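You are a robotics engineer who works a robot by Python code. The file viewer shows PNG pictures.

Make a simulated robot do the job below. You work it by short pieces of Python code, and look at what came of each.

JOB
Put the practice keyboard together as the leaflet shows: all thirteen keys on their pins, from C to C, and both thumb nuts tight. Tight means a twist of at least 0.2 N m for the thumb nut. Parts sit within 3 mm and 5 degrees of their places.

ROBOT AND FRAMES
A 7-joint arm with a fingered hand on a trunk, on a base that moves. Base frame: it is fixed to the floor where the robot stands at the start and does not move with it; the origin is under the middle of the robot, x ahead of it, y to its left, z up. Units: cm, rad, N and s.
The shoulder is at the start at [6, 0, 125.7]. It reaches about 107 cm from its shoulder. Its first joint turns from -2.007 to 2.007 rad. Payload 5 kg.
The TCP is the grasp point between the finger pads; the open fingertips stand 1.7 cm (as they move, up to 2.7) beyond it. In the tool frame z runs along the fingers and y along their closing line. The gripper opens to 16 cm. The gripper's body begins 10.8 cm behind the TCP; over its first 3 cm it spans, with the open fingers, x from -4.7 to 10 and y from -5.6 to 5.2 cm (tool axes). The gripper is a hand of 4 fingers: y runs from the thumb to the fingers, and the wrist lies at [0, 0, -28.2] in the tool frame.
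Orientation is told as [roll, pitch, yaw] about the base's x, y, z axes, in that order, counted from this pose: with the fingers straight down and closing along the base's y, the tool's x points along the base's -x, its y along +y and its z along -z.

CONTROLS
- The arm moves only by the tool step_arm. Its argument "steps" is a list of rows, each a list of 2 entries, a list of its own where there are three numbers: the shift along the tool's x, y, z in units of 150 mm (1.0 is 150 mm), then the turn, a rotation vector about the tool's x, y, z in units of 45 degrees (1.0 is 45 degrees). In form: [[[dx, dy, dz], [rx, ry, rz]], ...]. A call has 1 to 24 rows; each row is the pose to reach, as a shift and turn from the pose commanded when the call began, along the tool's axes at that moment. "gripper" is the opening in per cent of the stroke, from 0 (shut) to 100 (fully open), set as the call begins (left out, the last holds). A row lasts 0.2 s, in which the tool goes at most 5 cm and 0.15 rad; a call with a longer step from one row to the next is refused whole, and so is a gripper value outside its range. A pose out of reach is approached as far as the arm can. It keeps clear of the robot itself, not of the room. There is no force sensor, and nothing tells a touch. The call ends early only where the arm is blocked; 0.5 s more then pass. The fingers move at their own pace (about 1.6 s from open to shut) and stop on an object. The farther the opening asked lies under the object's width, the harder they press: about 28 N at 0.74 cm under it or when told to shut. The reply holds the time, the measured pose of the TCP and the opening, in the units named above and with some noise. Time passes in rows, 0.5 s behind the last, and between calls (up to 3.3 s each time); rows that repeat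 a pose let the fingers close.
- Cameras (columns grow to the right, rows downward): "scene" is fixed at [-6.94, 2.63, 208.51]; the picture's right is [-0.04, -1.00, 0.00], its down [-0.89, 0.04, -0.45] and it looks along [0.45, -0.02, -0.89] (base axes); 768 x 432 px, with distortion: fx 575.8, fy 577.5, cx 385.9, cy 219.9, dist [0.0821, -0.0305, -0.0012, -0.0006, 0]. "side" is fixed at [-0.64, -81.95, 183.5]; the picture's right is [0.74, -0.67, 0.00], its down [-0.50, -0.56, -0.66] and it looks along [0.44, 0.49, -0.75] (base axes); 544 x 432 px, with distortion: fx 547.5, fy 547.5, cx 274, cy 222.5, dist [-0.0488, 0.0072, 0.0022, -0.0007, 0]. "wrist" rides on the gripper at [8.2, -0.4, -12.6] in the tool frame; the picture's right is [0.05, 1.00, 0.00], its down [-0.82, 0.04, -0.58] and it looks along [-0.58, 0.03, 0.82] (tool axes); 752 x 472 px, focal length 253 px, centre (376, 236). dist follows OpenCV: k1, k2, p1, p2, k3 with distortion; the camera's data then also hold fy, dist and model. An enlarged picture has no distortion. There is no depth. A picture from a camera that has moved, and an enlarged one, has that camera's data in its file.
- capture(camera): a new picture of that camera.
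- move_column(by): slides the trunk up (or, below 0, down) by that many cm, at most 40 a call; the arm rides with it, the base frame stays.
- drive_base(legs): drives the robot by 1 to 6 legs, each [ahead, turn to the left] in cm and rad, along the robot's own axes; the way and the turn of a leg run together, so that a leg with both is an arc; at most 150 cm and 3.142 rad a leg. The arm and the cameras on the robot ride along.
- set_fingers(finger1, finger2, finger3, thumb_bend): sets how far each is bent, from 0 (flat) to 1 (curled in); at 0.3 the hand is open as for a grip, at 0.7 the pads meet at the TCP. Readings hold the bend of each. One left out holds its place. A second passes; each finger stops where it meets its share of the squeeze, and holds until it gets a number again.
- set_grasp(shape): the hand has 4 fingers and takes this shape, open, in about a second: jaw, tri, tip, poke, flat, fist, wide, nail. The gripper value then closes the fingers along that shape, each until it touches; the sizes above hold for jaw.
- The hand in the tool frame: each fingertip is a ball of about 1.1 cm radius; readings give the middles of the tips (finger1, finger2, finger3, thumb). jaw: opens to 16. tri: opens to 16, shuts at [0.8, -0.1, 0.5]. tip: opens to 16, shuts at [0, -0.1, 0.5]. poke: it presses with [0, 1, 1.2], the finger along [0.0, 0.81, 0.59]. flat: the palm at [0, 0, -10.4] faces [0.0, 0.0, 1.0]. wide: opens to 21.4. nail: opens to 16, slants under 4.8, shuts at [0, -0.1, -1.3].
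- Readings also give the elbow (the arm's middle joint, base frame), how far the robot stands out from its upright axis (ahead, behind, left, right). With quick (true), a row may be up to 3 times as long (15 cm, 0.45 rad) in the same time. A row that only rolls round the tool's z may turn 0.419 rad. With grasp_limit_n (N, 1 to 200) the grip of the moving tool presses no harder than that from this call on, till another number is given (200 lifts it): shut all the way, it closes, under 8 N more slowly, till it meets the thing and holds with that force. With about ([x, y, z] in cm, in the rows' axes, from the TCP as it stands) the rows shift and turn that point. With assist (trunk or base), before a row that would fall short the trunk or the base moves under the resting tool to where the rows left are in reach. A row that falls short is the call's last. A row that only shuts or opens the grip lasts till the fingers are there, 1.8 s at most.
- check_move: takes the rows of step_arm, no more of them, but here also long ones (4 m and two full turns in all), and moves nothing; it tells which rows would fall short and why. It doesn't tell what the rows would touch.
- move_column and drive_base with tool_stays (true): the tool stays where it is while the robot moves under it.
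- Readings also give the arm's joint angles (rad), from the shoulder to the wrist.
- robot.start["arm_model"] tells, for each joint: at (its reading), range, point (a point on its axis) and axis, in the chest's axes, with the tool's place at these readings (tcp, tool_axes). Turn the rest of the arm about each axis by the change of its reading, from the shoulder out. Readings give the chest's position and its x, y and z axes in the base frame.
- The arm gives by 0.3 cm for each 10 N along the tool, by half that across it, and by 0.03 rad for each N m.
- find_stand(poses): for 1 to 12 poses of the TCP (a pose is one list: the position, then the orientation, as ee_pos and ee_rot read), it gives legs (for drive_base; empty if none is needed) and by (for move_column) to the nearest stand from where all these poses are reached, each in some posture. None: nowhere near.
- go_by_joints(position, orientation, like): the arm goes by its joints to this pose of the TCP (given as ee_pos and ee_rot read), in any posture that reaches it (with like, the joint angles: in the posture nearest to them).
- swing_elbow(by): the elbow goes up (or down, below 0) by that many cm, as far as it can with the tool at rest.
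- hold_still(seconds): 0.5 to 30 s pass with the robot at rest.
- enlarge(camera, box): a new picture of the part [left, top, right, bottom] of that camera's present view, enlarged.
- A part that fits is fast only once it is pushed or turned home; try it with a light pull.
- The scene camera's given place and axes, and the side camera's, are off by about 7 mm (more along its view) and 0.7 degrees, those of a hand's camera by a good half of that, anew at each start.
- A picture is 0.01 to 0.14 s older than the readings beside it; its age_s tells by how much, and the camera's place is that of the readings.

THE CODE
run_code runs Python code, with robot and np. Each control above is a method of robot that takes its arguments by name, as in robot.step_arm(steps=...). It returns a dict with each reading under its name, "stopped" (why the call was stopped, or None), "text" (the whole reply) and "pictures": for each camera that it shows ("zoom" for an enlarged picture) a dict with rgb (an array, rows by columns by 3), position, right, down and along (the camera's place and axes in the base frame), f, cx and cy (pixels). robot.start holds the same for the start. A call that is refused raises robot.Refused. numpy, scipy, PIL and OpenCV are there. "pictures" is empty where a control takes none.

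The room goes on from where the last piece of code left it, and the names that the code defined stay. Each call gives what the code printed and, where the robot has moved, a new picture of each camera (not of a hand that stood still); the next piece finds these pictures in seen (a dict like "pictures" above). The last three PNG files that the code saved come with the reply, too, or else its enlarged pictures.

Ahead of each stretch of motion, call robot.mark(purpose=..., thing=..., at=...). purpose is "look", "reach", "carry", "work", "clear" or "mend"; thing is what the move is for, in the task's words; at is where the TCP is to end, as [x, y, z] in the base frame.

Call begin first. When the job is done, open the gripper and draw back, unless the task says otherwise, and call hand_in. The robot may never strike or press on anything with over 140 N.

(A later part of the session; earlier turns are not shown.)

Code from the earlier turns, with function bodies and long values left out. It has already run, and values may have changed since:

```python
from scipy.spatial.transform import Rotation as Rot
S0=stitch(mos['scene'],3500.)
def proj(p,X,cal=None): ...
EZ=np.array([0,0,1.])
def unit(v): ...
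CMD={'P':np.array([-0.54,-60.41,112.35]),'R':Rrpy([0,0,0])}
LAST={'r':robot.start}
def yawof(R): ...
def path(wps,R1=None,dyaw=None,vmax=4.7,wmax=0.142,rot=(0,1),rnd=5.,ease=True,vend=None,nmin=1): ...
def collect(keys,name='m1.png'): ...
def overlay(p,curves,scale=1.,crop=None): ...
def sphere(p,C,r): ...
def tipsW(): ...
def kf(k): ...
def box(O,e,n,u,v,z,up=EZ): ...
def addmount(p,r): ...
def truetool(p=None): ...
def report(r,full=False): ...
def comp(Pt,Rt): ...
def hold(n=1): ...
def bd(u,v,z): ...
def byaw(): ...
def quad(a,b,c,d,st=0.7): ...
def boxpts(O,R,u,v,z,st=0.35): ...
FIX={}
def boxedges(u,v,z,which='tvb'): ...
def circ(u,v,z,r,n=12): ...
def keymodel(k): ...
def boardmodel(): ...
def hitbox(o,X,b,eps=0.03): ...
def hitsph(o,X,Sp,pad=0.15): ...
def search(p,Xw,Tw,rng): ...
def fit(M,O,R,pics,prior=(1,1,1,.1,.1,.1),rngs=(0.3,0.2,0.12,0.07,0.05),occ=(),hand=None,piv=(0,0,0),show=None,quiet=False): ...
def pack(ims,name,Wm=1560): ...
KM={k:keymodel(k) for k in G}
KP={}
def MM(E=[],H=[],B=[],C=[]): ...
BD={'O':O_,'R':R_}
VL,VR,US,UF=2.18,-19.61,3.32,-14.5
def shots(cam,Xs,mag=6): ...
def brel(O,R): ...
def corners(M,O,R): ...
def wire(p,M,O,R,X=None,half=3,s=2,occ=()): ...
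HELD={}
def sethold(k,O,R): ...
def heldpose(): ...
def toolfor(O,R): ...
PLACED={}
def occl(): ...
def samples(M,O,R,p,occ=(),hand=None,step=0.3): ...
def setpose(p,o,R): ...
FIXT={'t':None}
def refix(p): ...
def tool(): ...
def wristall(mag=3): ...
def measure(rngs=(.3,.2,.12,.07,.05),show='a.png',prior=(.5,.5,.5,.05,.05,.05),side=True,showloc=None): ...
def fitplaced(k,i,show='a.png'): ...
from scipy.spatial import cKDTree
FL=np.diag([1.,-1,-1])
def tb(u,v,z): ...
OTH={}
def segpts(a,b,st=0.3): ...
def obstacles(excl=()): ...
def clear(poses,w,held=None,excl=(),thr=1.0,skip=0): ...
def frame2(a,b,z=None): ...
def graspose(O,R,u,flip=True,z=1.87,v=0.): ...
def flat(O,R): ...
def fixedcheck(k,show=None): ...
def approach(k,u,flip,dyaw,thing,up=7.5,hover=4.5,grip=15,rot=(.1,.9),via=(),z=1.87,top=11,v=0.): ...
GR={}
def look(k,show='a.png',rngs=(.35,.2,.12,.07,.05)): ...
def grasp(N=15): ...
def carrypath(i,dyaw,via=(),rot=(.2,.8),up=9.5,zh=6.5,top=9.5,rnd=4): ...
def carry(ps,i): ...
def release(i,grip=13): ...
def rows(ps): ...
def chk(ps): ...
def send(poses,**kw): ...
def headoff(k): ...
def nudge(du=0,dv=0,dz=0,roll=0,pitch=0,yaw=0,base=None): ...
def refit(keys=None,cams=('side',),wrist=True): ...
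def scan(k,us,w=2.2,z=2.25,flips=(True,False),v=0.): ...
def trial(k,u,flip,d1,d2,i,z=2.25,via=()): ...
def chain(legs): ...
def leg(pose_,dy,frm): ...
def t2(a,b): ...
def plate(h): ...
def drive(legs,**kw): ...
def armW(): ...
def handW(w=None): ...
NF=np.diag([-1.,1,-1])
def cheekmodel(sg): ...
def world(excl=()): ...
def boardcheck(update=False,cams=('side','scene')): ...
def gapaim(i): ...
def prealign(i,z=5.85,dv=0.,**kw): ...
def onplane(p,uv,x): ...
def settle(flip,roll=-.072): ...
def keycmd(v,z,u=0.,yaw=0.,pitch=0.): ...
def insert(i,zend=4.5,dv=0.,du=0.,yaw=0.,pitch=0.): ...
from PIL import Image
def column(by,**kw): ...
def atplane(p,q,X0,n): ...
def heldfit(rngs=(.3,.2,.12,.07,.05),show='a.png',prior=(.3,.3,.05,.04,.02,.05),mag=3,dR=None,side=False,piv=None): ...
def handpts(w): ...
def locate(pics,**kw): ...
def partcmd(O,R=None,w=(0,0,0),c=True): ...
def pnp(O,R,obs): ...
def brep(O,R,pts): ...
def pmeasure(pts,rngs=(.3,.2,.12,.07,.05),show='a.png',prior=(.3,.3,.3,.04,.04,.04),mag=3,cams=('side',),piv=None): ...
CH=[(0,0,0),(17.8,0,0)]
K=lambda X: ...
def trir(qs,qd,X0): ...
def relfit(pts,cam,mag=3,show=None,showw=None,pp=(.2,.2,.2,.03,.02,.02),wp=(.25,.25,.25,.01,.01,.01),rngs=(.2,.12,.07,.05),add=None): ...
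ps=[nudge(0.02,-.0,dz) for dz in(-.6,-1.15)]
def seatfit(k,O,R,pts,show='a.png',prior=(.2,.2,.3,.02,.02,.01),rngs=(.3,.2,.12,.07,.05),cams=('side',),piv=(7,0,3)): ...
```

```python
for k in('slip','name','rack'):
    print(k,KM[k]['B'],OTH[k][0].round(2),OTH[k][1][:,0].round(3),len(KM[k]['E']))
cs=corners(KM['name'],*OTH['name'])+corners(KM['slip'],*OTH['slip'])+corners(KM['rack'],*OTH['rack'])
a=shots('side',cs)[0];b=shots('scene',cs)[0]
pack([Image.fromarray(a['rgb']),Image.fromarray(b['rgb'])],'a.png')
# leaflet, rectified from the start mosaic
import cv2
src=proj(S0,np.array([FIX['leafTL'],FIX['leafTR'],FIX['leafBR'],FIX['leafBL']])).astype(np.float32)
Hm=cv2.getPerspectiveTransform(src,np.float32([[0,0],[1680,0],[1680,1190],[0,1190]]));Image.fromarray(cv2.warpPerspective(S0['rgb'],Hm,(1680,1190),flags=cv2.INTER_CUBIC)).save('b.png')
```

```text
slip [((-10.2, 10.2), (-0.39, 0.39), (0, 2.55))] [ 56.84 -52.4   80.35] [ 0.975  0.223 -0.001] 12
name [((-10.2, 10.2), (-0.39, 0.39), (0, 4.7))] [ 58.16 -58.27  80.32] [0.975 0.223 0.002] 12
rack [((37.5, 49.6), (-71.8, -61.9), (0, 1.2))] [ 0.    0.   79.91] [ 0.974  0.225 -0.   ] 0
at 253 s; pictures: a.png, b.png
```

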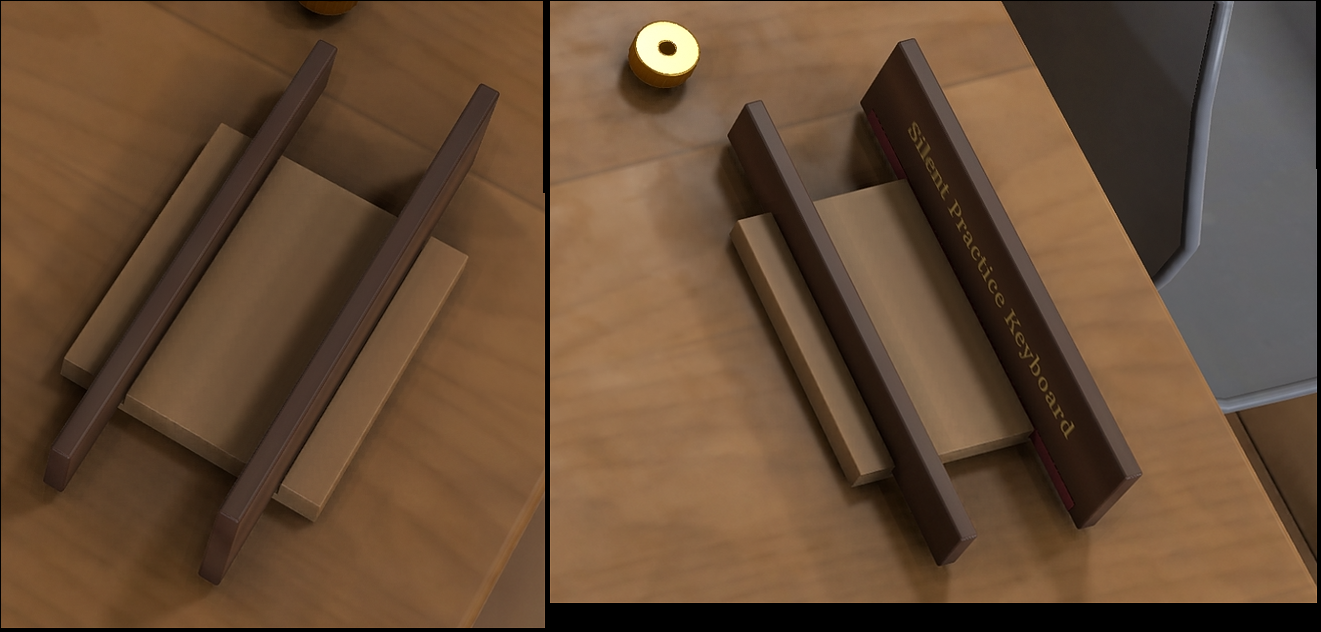

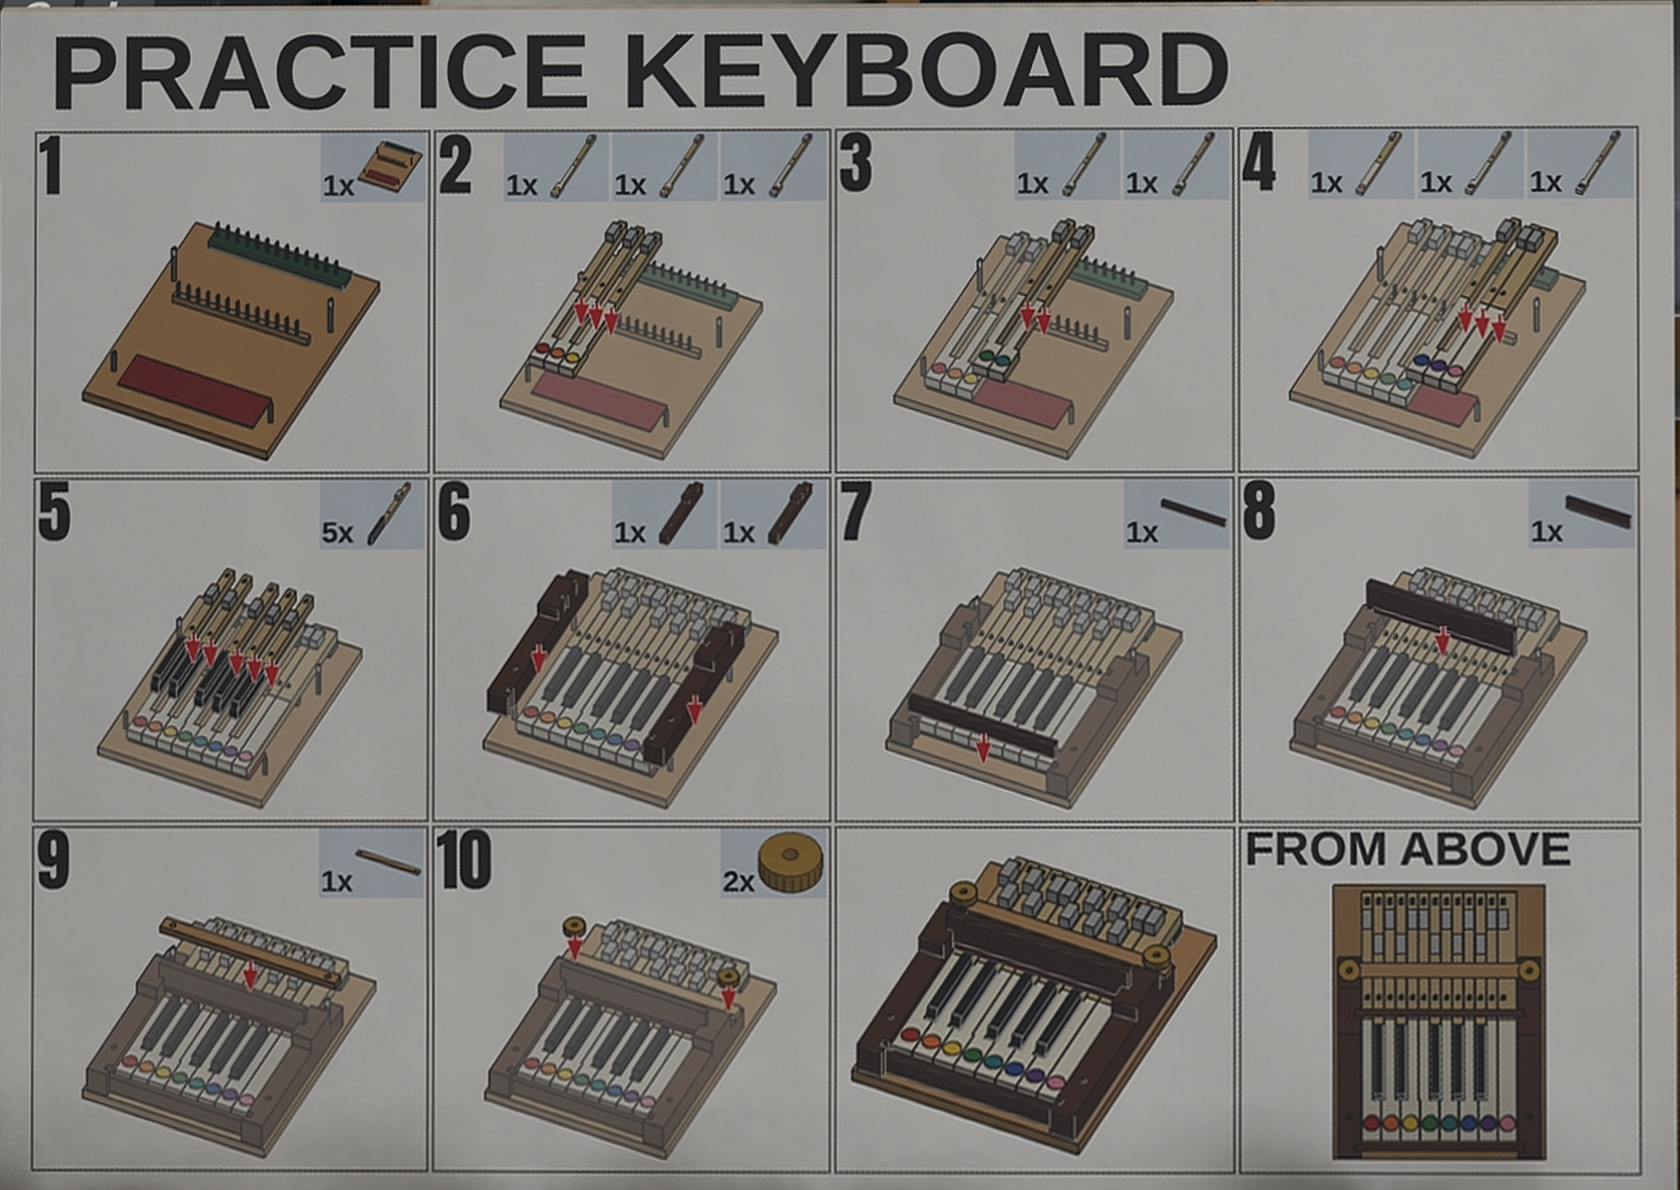

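```python
for k in('slip','name'):
    O,R=OTH[k];cs=corners(KM[k],O,R)
    OTH[k]=fit(KM[k],O,R,shots('scene',cs)+shots('side',cs),hand=handW(),prior=(.5,.5,.1,.05,.01,.05),rngs=(.25,.15,.1,.07),show='a.png' if k=='slip' else 'b.png',occ=[(KM['rack'],*OTH['rack'])]);print(k,OTH[k][0],Rot.from_matrix(BD['R'].T@OTH[k][1]).as_rotvec())
def plategrasp(k,h,dr,flip=False,u=0.):
    O,R=OTH[k] if k in OTH else KP[k];Rt=R@(FL if flip else NF)@Rot.from_rotvec([dr,0,0]).as_matrix()
    return O+R@np.array([u,0,h+.85])+Rt[:,1]*.12,Rt
for dr in(-.09,-.05,0):
    g,Rg=plategrasp('slip',2.0,dr);D=obstacles(['slip']);h=handpts(1.7);X=g+h[:,:3]@Rg.T
    print(dr,round(yawof(Rg)),{k:round(float((cKDTree(D[k]).query(X)[0]-h[:,3]).min()),2) for k in('name','rack')})
g,Rg=plategrasp('slip',2.0,-.06)
R90=BD['R']@Rot.from_euler('z',np.pi/2).as_matrix()
Rp=R90@NF@Rot.from_rotvec([-.09,0,0]).as_matrix();gp=lambda z:bd(-18.26,-8.715,z+2.85)
Rmid=Rot.from_euler('z',np.pi/4).as_matrix()@Rg
seq=[(CMD['P']+[0,0,7],CMD['R']),(g+[0,0,7],Rg),(g,Rg),(g+[0,0,7],Rg),((g+gp(7))/2+[0,0,4],Rmid),(gp(8),Rp),(gp(7),Rp),(gp(6.2),Rp),(gp(4),Rp)]
print(robot.check_move(steps=rows(seq))['text'])
```

```text
fit d [-0.006  0.003 -0.003] [-0.002 -0.001 -0.   ] sd [0.014 0.008 0.011] [0.004 0.002 0.001] inl 284 / 384
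slip [ 56.834 -52.399  80.344] [-0.01  -0.    -0.003]
fit d [0.009 0.026 0.006] [0.004 0.001 0.   ] sd [0.011 0.007 0.01 ] [0.002 0.001 0.   ] inl 298 / 429
name [ 58.162 -58.246  80.328] [ 0.001 -0.001 -0.003]
-0.09 13 {'name': -0.02, 'rack': -0.1}
-0.05 13 {'name': 0.18, 'rack': -0.02}
0 13 {'name': 0.44, 'rack': 0.07}
would fall short: row 6, 7 (row 6: joint 4 at its end (1 is at the shoulder); short by 1.8 cm and 0.07 rad; another posture of the arm reaches the last pose; with assist the robot looks for a place from which the rows are in reach)
fingertips at the last pose, as now bent (base frame): [[36.2, -17.9, 86.2], [35.5, -15.0, 86.2], [34.9, -12.1, 86.2], [41.4, -13.7, 86.0]]
at 253 s; pictures: scene, wrist, side, a.png, b.png
```

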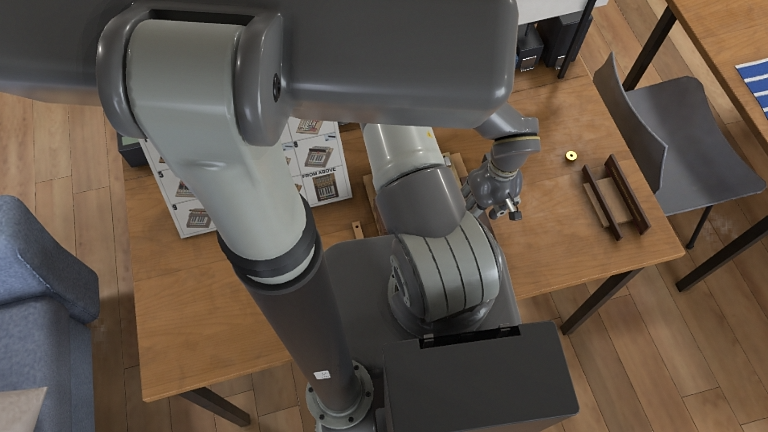

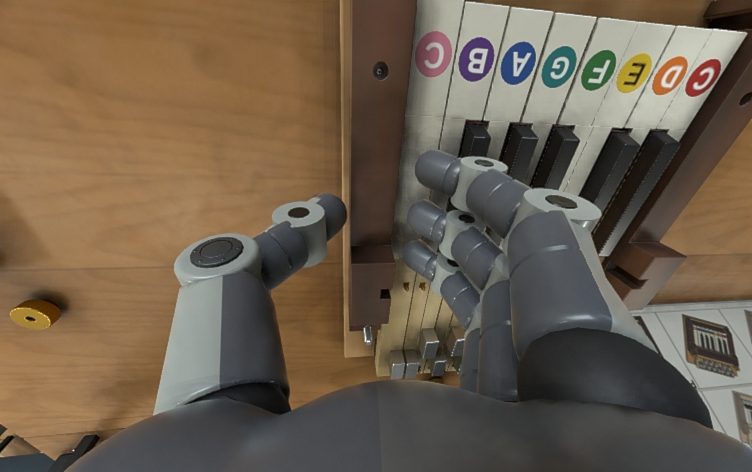

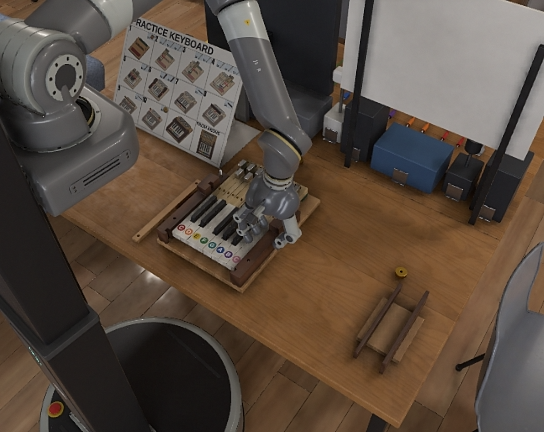

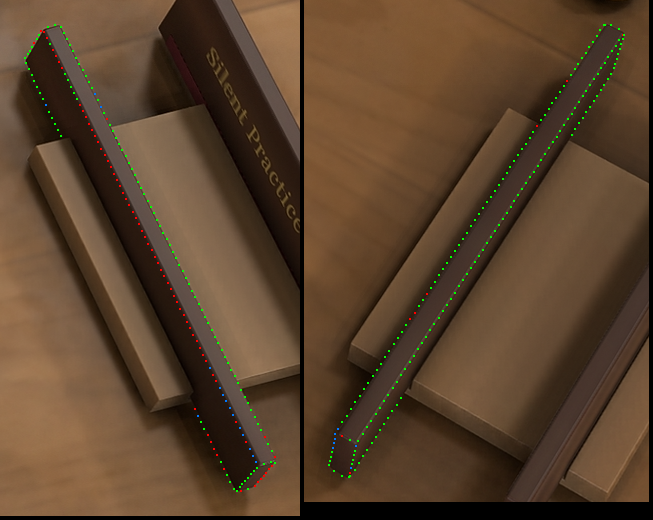

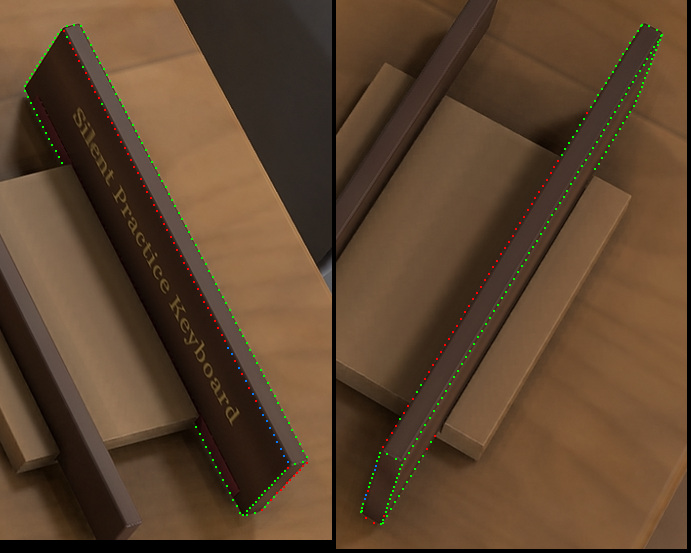

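```python
g,Rg=plategrasp('slip',2.1,-.045)
robot.mark(purpose='reach',thing='key slip',at=list(g))
ps=path([CMD['P']+[0,0,4],CMD['P']+[3,-6,7]],rnd=3);c=clear(ps,3.6);print(chk(ps));send(ps)
drive([[-7,0]])
ps=path([g+[0,0,8],g+[0,0,3.5]],Rg,rot=(0,.8),rnd=4);t=chk(ps+[(g,Rg)]);print(len(ps),t);c=clear(ps,1.8,excl=['slip'],thr=2)
if 'every row' in t and c>.3:
    send(ps,gripper=11);KP['slip']=OTH.pop('slip');GR.update(k='slip',flip=False,thing='key slip')
    k='slip';FIXT['t']=None;wa=wristall();locate(wa,excl=[k],occ=[(KM[k],*KP[k]),(KM['rack'],*OTH['rack'])],show='b.png')
    O,R=KP[k];KP[k]=fit(KM[k],O,R,[refix(p) for p in shots('wrist',corners(KM[k],O,R),3)],hand=handW(),prior=(.3,.3,.02,.01,.002,.02),rngs=(.3,.2,.12,.07,.05),show='a.png',occ=[(KM['rack'],*OTH['rack'])])
    P,Rt=tool();print(P-CMD['P'])
```

```text
clearance {('cR', 'hand'): (0.23, 1)}
every row is in reach
t 253.9 stop None pos [ 54.84 -28.1   93.67] err [-0.17 -0.03 -0.13] roterr [-0.002  0.001 -0.004] open 3.56 q [-0.15  1.29 -0.94  2.05 -1.37 -1.14  0.01] chest 137.77
  tips [[3.02, 2.92, 0.66], [0.03, 2.89, 0.65], [-2.97, 2.87, 0.65], [-0.07, -3.09, 0.34]]
drive None [7.23, -7.34, 0.102] [7.62, -7.53, 137.98] pos [ 48.049 -28.669  93.651] yaw 13.604772372440308
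8 every row is in reach
clearance {}
t 257.4 stop None pos [ 56.48 -52.2   86.75] err [-0.32  0.06 -0.05] roterr [-0.001  0.004 -0.004] open 1.82 q [ 0.36  1.58 -0.96  1.27 -1.44 -1.21  0.2 ] chest 138.26
  tips [[2.98, 1.88, 0.55], [0.07, 1.89, 0.66], [-3.04, 1.82, 0.64], [-0.01, -2.12, 0.41]]
fit d [-0.004  0.002 -0.058] [ 0.    -0.    -0.001] sd [0.032 0.017 0.035] [0.001 0.002 0.001] inl 101 / 191
fit d [ 0.071 -0.024 -0.   ] [ 0.021 -0.     0.003] sd [0.017 0.008 0.019] [0.003 0.002 0.001] inl 125 / 183
[-0.315  0.057  0.012]
at 257 s; pictures: scene, wrist, side, b.png, a.png
```

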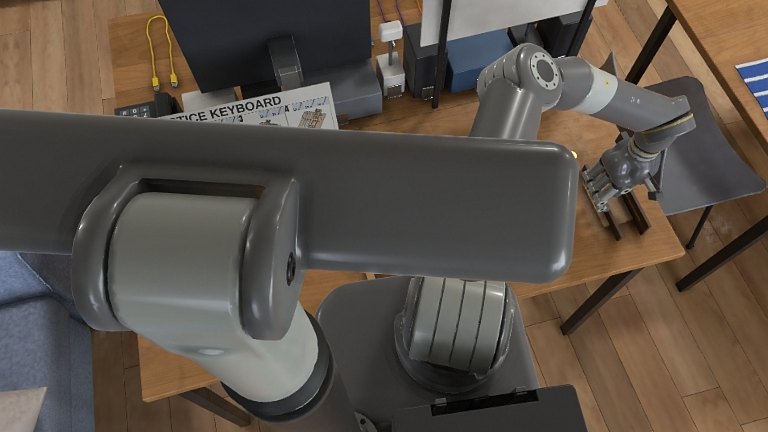

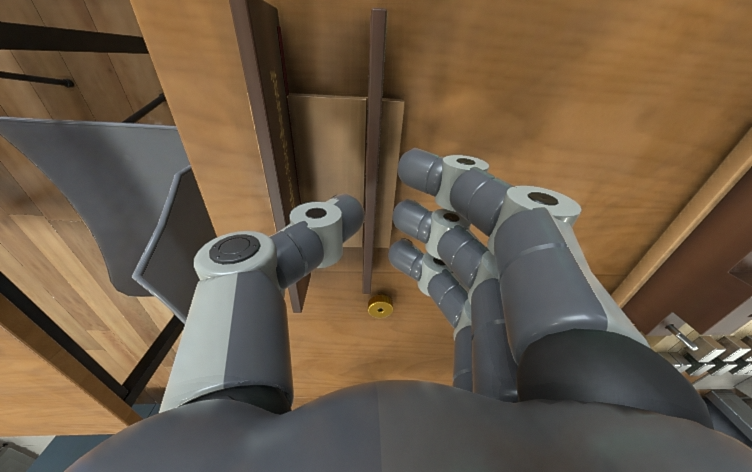

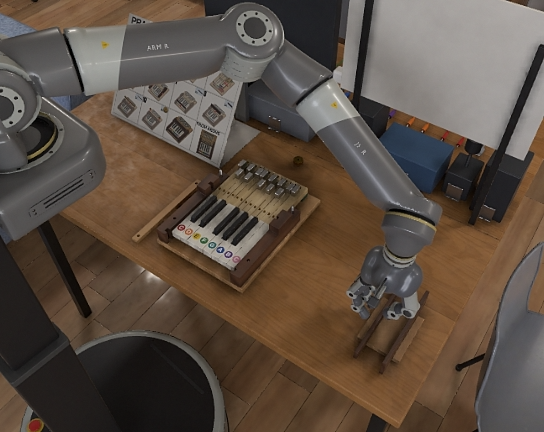

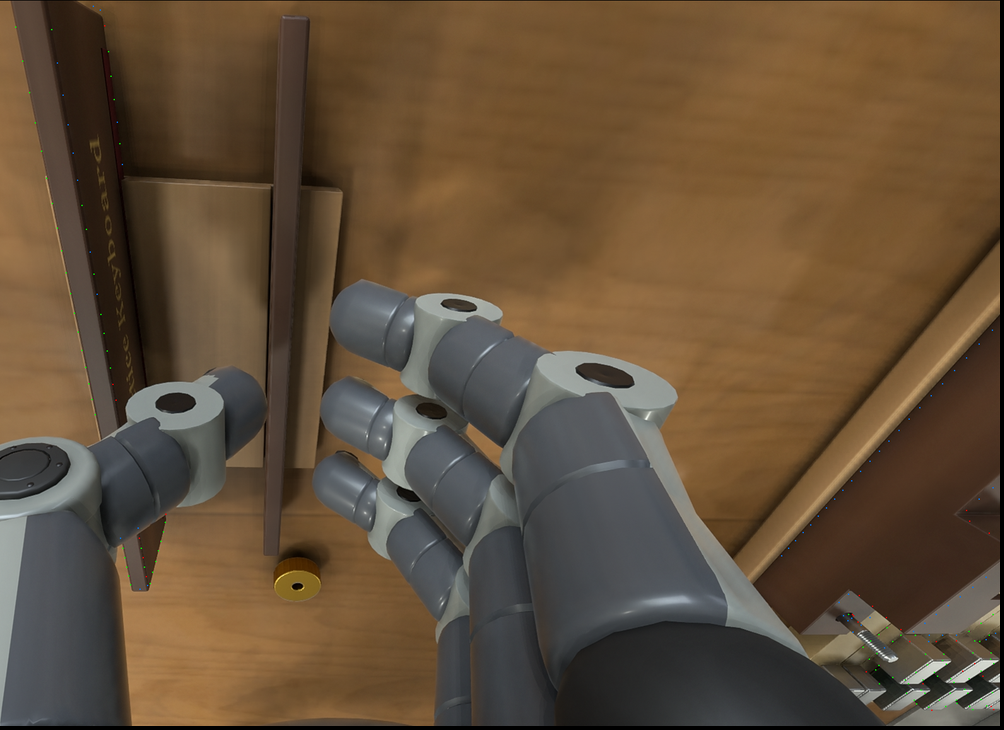

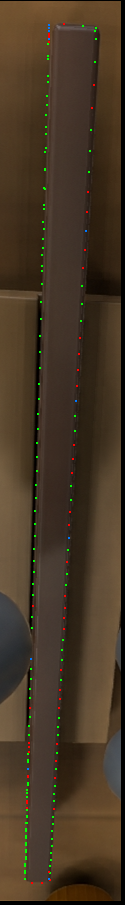

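```python
SB=shots('side',[bd(u,v,z) for u in(-20,13.5) for v in(4,-21.5) for z in(0,8)])
Ow,Rw=fit(world(['cL','cR','slip','name']),BD['O'],BD['R'],SB,occ=[(KM[k],*PLACED[k]) for k in('cL','cR')],prior=(.2,.2,.001,.0001,.0001,.01),piv=(0,-8.7,4),rngs=(.15,.1,.07,.05))
for k,v in(('cL',VL),('cR',VR)):
    PLACED[k]=fit(KM[k],bd(UF,v,1.78),BD['R'],SB,occ=[(KM[j],*PLACED[j]) for j in PLACED if j!=k],prior=(.2,.2,.001,.0001,.0001,.01),piv=(7,0,3),rngs=(.2,.12,.07,.05),show='b.png' if k=='cL' else 'c.png');brep(*PLACED[k],CH)
O,R=KP['slip'];KP['slip']=(O,flat(O,R)[1])
g,Rg=plategrasp('slip',2.1,-.045);Pc,Rc=comp(g,Rg);clear([(g,Rg)],1.8,excl=['slip'],thr=1)
send(path([Pc],Rc,rot=(0,.5)));send(hold(1),gripper=0,grasp_limit_n=14)
FIXT['t']=None;wa=wristall();locate(wa,excl=['slip'],occ=[(KM['slip'],*KP['slip']),(KM['rack'],*OTH['rack'])])
O,R=KP.pop('slip');sethold('slip',O,R);heldfit(prior=(.2,.3,.05,.05,.005,.03),side=True,show='a.png')
```

```text
fit d [-0.005  0.004 -0.   ] [-0.  0. -0.] sd [0.005 0.003 0.001] [0. 0. 0.] inl 1233 / 1599
fit d [0.068 0.047 0.   ] [ 0.    -0.    -0.003] sd [0.008 0.006 0.001] [0.    0.    0.001] inl 254 / 277
 rot [ 0.    -0.    -0.003] [[-14.432, 2.244, 1.78], [3.368, 2.2, 1.78]]
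fit d [-0.02   0.013  0.   ] [ 0.    -0.    -0.005] sd [0.008 0.004 0.001] [0.    0.    0.001] inl 328 / 359
 rot [ 0.    -0.    -0.005] [[-14.52, -19.563, 1.78], [3.28, -19.649, 1.78]]
clearance {('rack', 'hand'): (0.06, 1), ('name', 'hand'): (0.16, 1)}
t 259.0 stop None pos [ 57.02 -52.28  83.25] err [-0.18  0.07 -0.04] roterr [-0.003  0.003 -0.002] open 1.82 q [ 0.4   1.65 -0.95  1.18 -1.44 -1.19  0.22] chest 138.26
  tips [[2.98, 1.88, 0.55], [0.07, 1.89, 0.66], [-3.04, 1.82, 0.64], [-0.01, -2.12, 0.41]]
t 260.1 stop None pos [ 56.99 -52.28  83.25] err [-0.2   0.07 -0.04] roterr [-0.003  0.003 -0.002] open 0.56 q [ 0.4   1.65 -0.95  1.18 -1.44 -1.19  0.22] chest 138.26
  tips [[2.96, 1.14, 0.67], [-0.01, 1.24, 0.57], [-2.98, 1.18, 0.63], [0.03, -1.68, 0.41]]
fit d [ 0.055 -0.04   0.006] [ 0.     0.    -0.002] sd [0.043 0.018 0.038] [0.001 0.002 0.001] inl 40 / 100
fit d [ 0.014  0.017 -0.075] [ 0.011 -0.001  0.004] sd [0.036 0.005 0.036] [0.002 0.003 0.001] inl 247 / 330
 in tool [ 0.04  -0.227  2.969] [-0.032  0.     0.002] [-0.032 -0.     0.002]
at 260 s; pictures: scene, wrist, side, b.png, c.png, a.png
```

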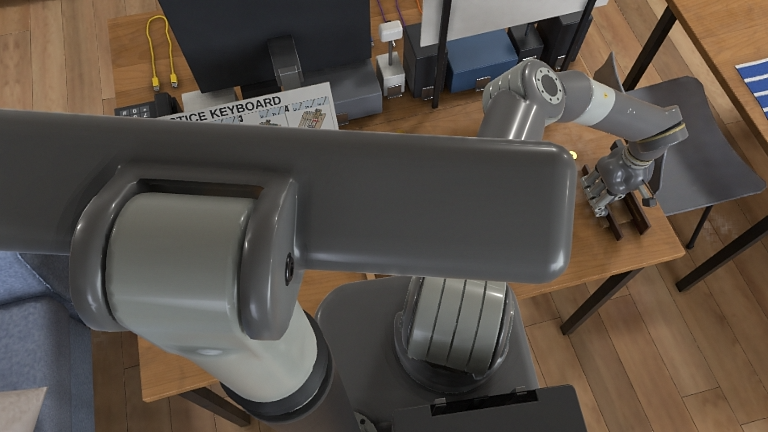

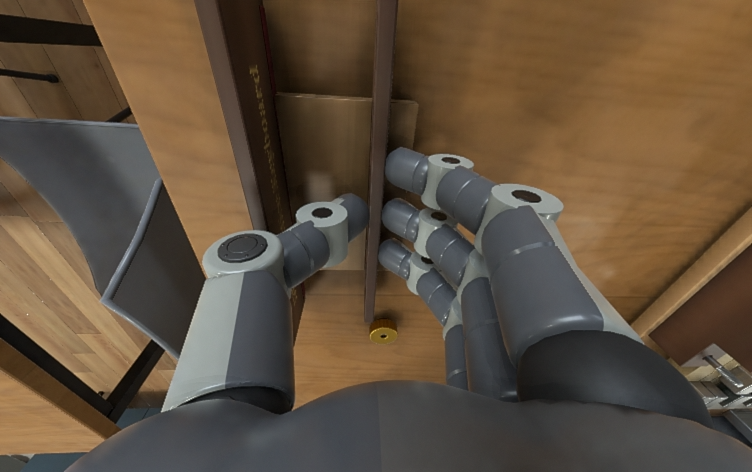

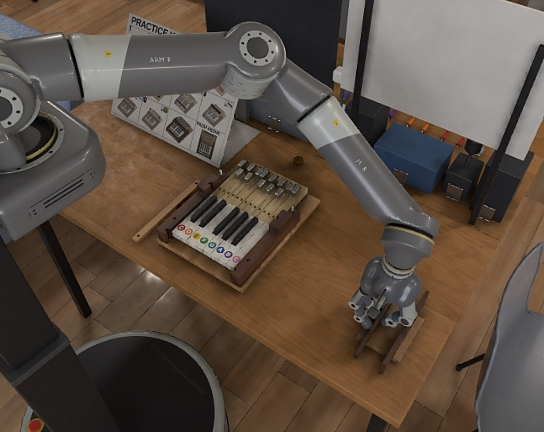

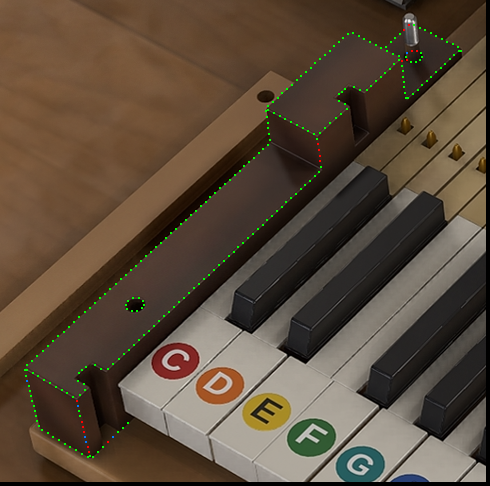

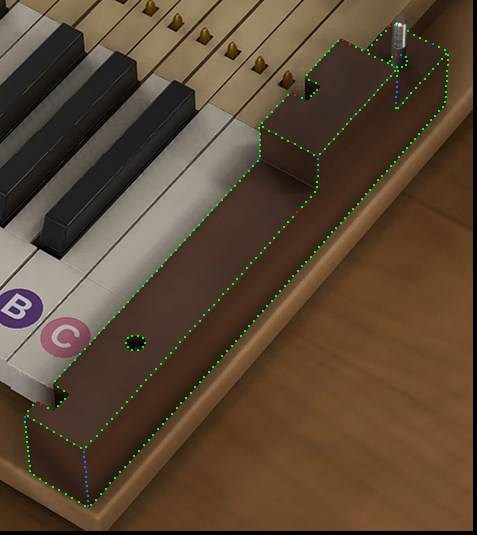

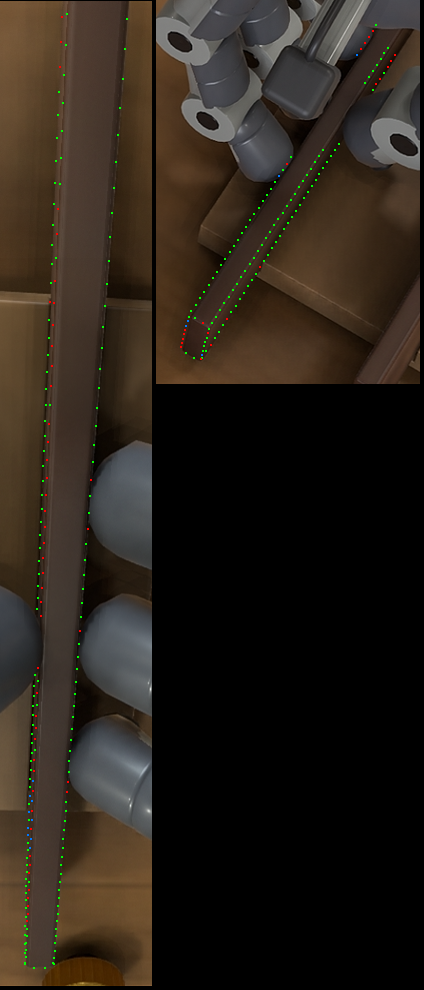

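```python
def slotframe(uc):
    a=PLACED['cL'][0]+PLACED['cL'][1]@np.array([uc,-.59,0]);b=PLACED['cR'][0]+PLACED['cR'][1]@np.array([uc,.59,0])
    e=unit((a-b)*[1,1,0]);c=(a+b)/2;c[2]=BD['O'][2];print('slot length',np.linalg.norm(a-b).round(3),'centre',(BD['R'].T@(c-BD['O'])).round(3));return c,np.array([e,np.cross(EZ,e),EZ]).T
SC,SR=slotframe(-3.76)
def srep(O,R):
    print(' rot',Rot.from_matrix(SR.T@R).as_rotvec().round(4),'ends (along, toward robot, z)',[(SR.T@(O+R@np.array([x,0,0])-SC)-[x,0,0]).round(3).tolist() for x in(10.2,-10.2)])
HELD['R']=(NF@Rot.from_rotvec([-.075,0,0]).as_matrix()).T;HELD['o']=np.array([.04,-.15,2.97])
g,Rg=partcmd(SC+[0,0,6.2],SR,c=False);P=CMD['P'];print(g,yawof(Rg))
ps=path([P+[0,0,8],g+[0,0,2.6],g],Rg,dyaw=90,rot=(.18,.85),rnd=3);t=chk(ps+[partcmd(SC+[0,0,4],SR,c=False)]);print(len(ps),t);c=clear(ps[1:],.8,held='slip',thr=1.5,excl=['rack'])
if 'every row' in t and c>.3:
    robot.mark(purpose='carry',thing='key slip',at=list(g-[0,0,2.2]));send(ps)
    O,R=pmeasure([(0,0,0)],rngs=(.35,.2,.12,.07,.05),prior=(.1,.2,.1,.05,.02,.02));srep(O,R);print(HELD['o'])
```

```text
slot length 20.619 centre [-18.235  -8.646   0.   ]
[ 38.666 -14.11   89.084] 102.84623145560676
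17 every row is in reach
clearance {('cR', 'held'): (0.67, 16), ('cL', 'held'): (0.67, 16), ('C2', 'held'): (1.48, 16), ('B', 'held'): (1.48, 16), ('A', 'held'): (1.48, 16), ('G', 'held'): (1.48, 16), ('F', 'held'): (1.49, 16), ('E', 'held'): (1.46, 16), ('D', 'held'): (1.47, 16), ('C1', 'held'): (1.46, 16)}
t 264.1 stop None pos [ 38.26 -14.    88.74] err [-0.41  0.11 -0.34] roterr [-0.004  0.001 -0.004] open 0.48 q [-0.63  1.39 -0.77  2.42 -0.84 -1.04 -1.68] chest 138.01
  tips [[2.99, 1.13, 0.58], [-0.02, 1.1, 0.56], [-2.98, 1.18, 0.63], [0.03, -1.47, 0.43]]
 cam fit d [-0.047 -0.013 -0.055] [-0.005  0.002  0.003] sd [0.011 0.007 0.014] [0.001 0.001 0.   ] inl 565 / 1089
 part fit d [-0.065 -0.15   0.052] [ 0.074 -0.005  0.013] sd [0.027 0.004 0.018] [0.002 0.002 0.   ] inl 216 / 330
 rot [0.064 0.053 1.572] [[-18.629, -8.477, 5.978]]
 board side fit d [ 0.013  0.045 -0.   ] [0.    0.    0.001] sd [0.131 0.1   0.001] [0.    0.    0.002] inl 47 / 53
 rot [ 0.074 -0.007  0.006] ends (along, toward robot, z) [[0.166, 0.453, 6.049], [0.167, 0.336, 5.908]]
[ 0.093 -0.076  2.91 ]
at 264 s; pictures: scene, wrist, side, a.png
```

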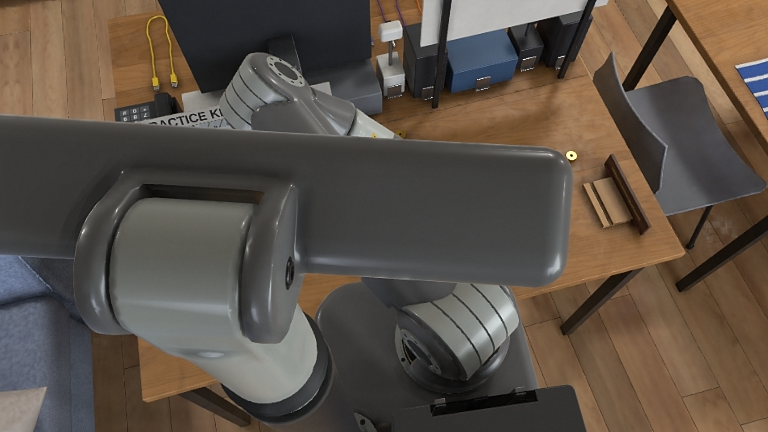

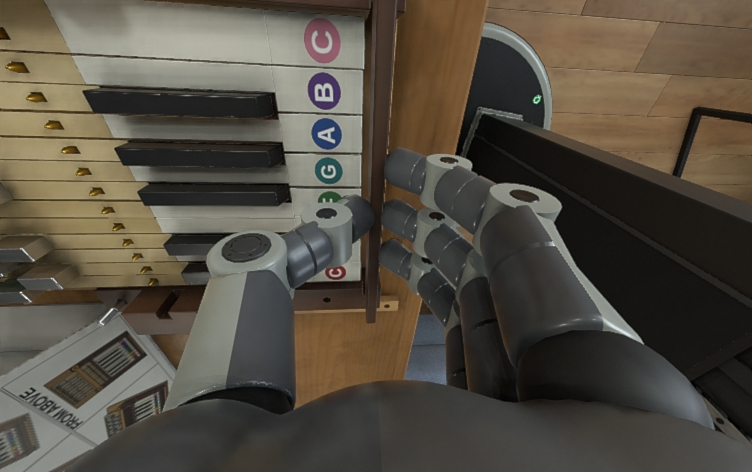

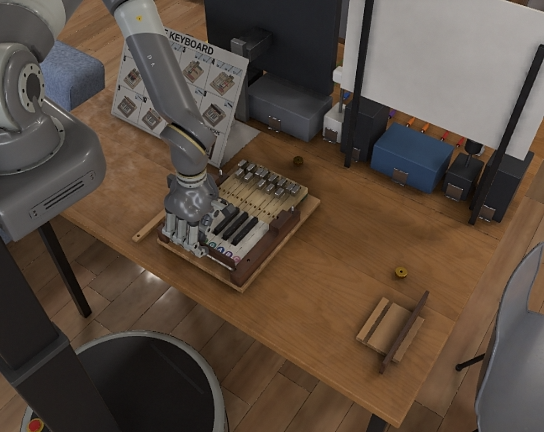

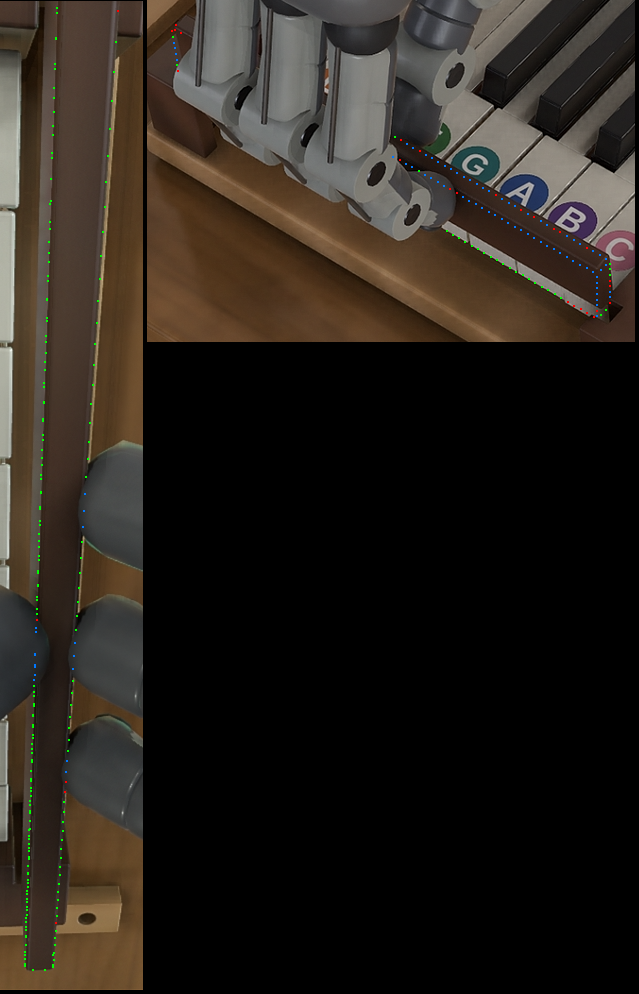

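```python
O,R=heldpose();cs=corners(KM['slip'],O,R)
s=shots('side',cs)[0];im=Image.fromarray(s['rgb']);print(im.size);im.resize((im.size[0]*2,im.size[1]*2),Image.BICUBIC).save('a.png')
q=proj(s,(O+R@np.array([-10.2,0,1.3]))[None])[0];x0,y0=int(q[0]-70),int(q[1]-70);print(x0,y0)
Image.fromarray(np.clip(s['rgb'].astype(float)*2.2,0,255).astype(np.uint8)).crop([x0,y0,x0+140,y0+140]).resize((840,840),Image.BICUBIC).save('b.png')
w=refix(shots('wrist',cs,5)[0]);Image.fromarray(np.clip(w['rgb'].astype(float)*1.8,0,255).astype(np.uint8)).save('c.png');print(w['rgb'].shape)
```

```text
(544, 435)
414 269
(1653, 752, 3)
at 264 s; pictures: a.png, b.png, c.png
```

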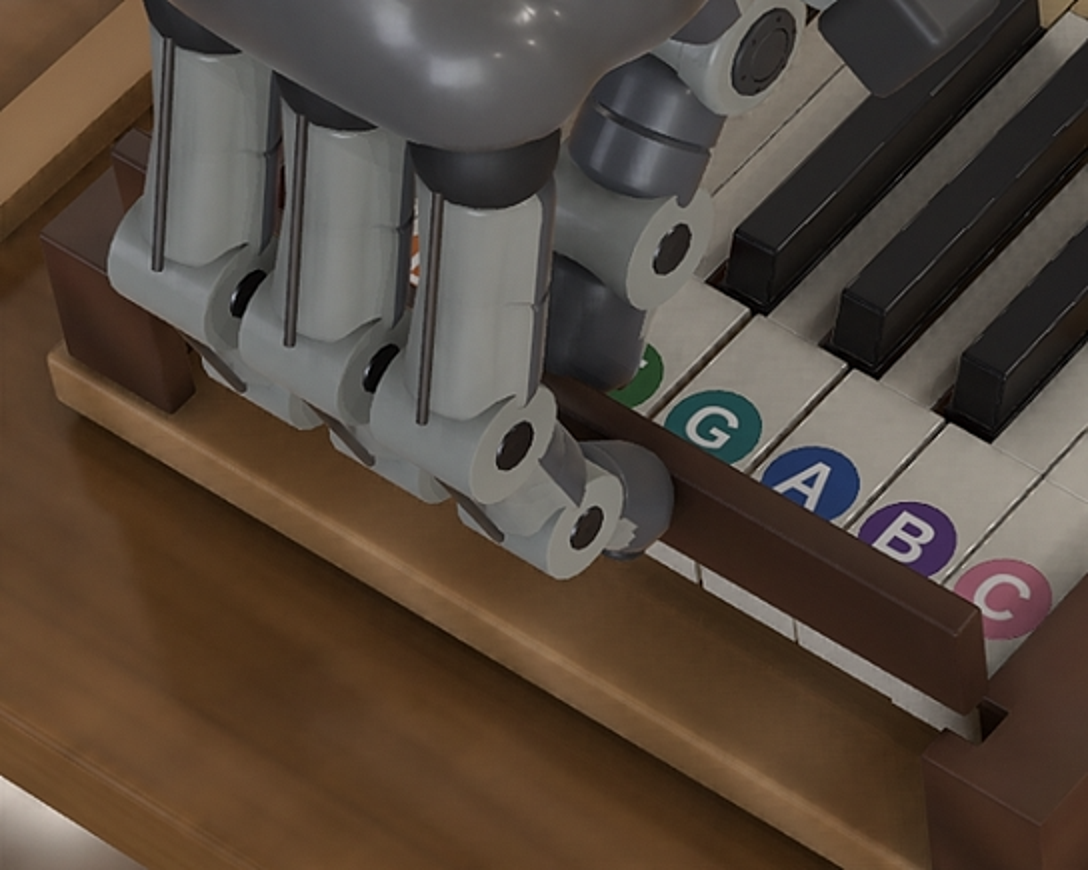

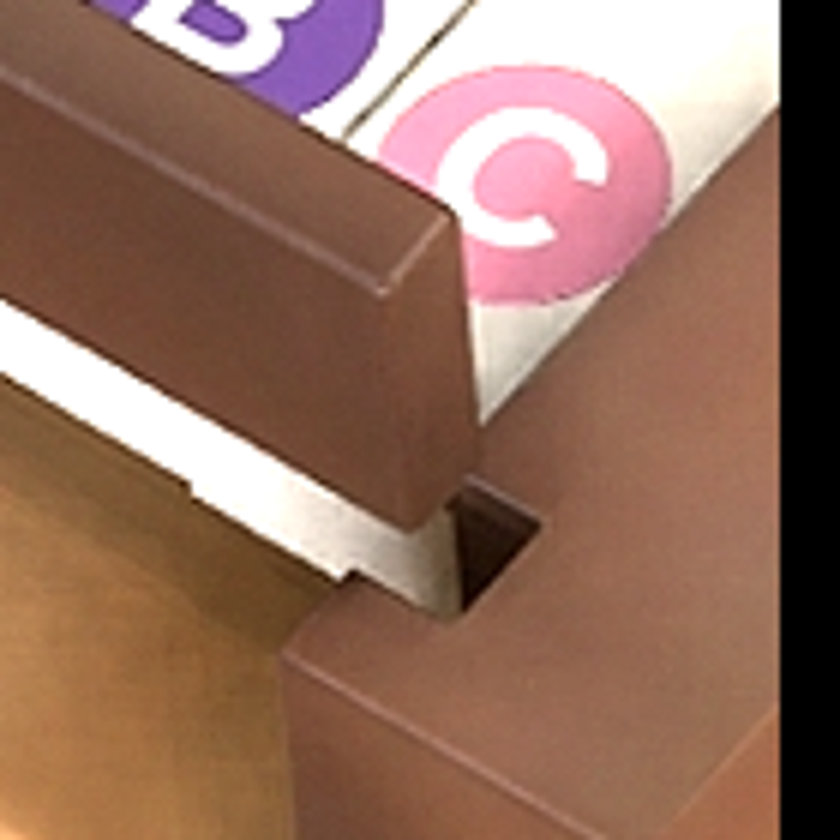

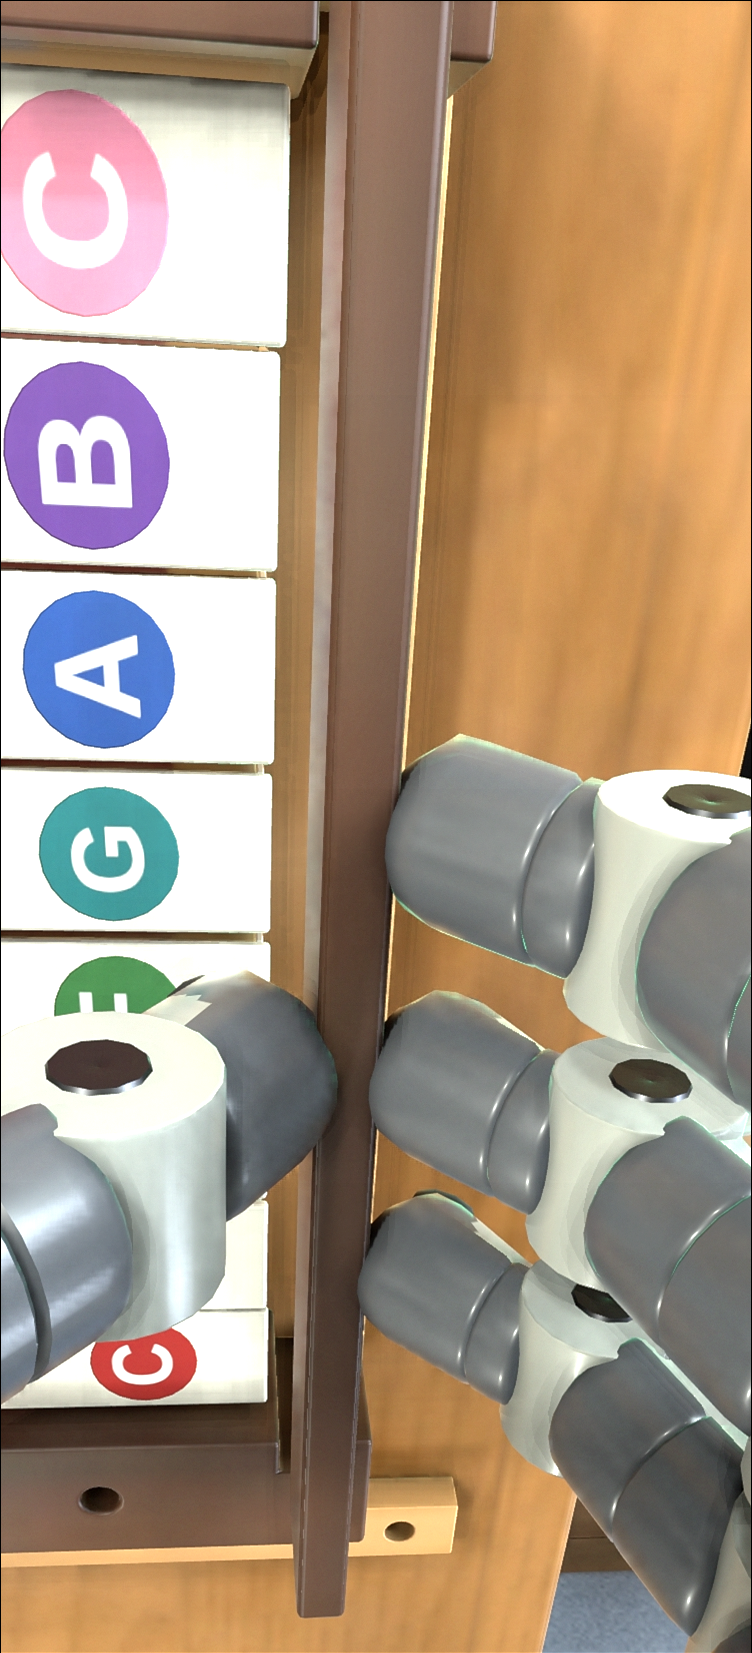

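```python
obs=[(s,(-10.2,.39,2.55),(477.5,318)),(s,(-10.2,-.39,2.55),(490.3,303.7)),(s,(-10.2,.39,0),(482,358.7)),(s,(-10.2,-.39,0),(494,345.3)),(s,(10.2,.39,2.55),(56,75)),(s,(10.2,-.39,2.55),(66.5,63)),(w,(10.2,-.39,2.55),(298,1617)),(w,(10.2,.39,2.55),(344,1617))]
O1,R1=pnp(O,R,obs);srep(O1,R1)
O1,R1=fit(KM['slip'],O1,R1,[s,w],hand=handW(),rngs=(.08,.06,.05),piv=(0,0,2),show='a.png',prior=(.1,.1,.1,.05,.02,.02));srep(O1,R1);sethold('slip',O1,R1);print(HELD['o'],Rot.from_matrix(NF@HELD['R']).as_rotvec())
P,Rt=tool();print('tips',[(R1.T@(P+Rt@(np.array(t)+[0,0,.3])-O1)).round(2) for t in LAST['r']['fingertips']])
```

```text
pnp rms 1.31
 rot [0.001 0.019 0.001] ends (along, toward robot, z) [[0.03, 0.259, 6.109], [0.034, 0.243, 6.49]]
fit d [ 0.096 -0.055 -0.128] [-0.008 -0.006  0.006] sd [0.021 0.002 0.013] [0.002 0.002 0.   ] inl 244 / 320
 rot [-0.007  0.013  0.007] ends (along, toward robot, z) [[0.136, 0.247, 6.037], [0.138, 0.114, 6.303]]
[ 0.121 -0.276  2.703] [-0.082  0.015  0.013]
tips [array([-2.88,  1.29,  1.89]), array([0.13, 1.22, 1.95]), array([3.09, 1.26, 1.93]), array([ 0.05, -1.35,  1.87])]
at 264 s; pictures: a.png
```

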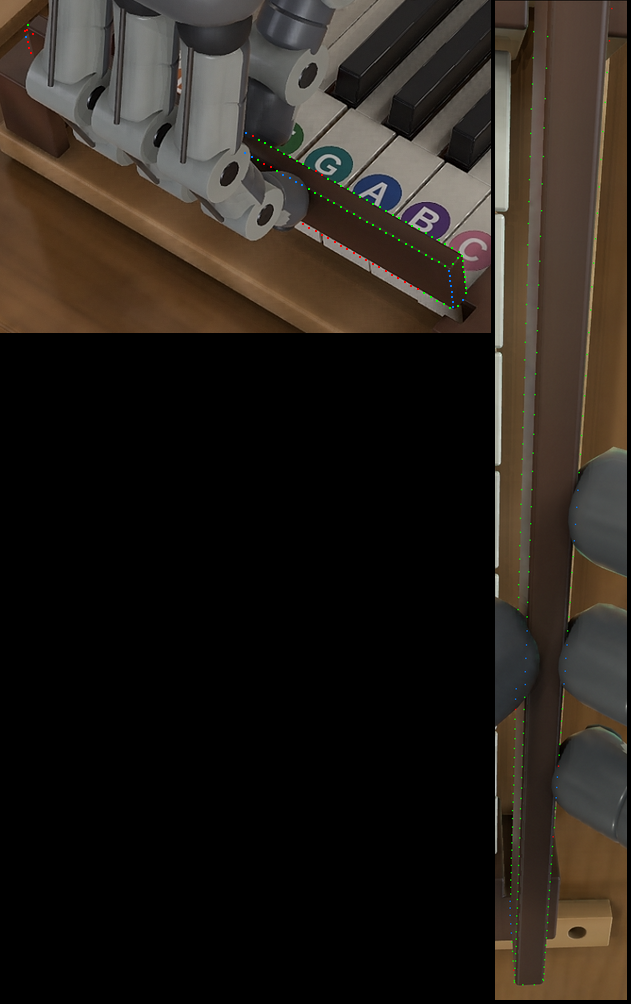

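```python
def locate2(excl,occ,show=None,prior=(.15,.15,.15,.006,.006,.006),rngs=(.2,.12,.07,.05,.05),only=None):
    FIXT['t']=None;pics=wristall();P,Rt=tool();piv=BD['R'].T@(P-BD['O'])
    Wd=world(excl)
    O,R=fit(Wd,BD['O'],BD['R'],pics,hand=handW(),occ=occ,prior=prior,piv=piv,rngs=rngs,show=show)
    D=BD['R']@R.T;mv=lambda x:D@(x-O)+BD['O']
    FIXT.update(t=LAST['r']['time'],D=D,mv=mv,P=mv(P),R=D@Rt)
locate2(['slip'],[(KM['slip'],O1,R1)],show='b.png')
w=refix(shots('wrist',cs,5)[0])
O2,R2=fit(KM['slip'],O1,R1,[s,w],hand=handW(),rngs=(.12,.08,.06,.05),piv=(0,0,2),show='a.png',prior=(.2,.2,.2,.05,.02,.02));srep(O2,R2)
O3,R3=pnp(O2,R2,[(s if o[0] is s else w,)+o[1:] for o in obs]);srep(O3,R3)
```

```text
fit d [ 0.048 -0.013 -0.05 ] [-0.005  0.002  0.003] sd [0.014 0.008 0.016] [0.001 0.001 0.001] inl 531 / 1091
fit d [-0.042  0.036  0.139] [-0.03  -0.    -0.005] sd [0.022 0.004 0.019] [0.005 0.003 0.001] inl 163 / 315
 rot [-0.037  0.013  0.002] ends (along, toward robot, z) [[0.096, 0.17, 6.18], [0.097, 0.145, 6.44]]
pnp rms 1.68
 rot [ 0.001  0.024 -0.001] ends (along, toward robot, z) [[-0.075, 0.339, 6.182], [-0.069, 0.349, 6.68]]
at 264 s; pictures: b.png, a.png
```

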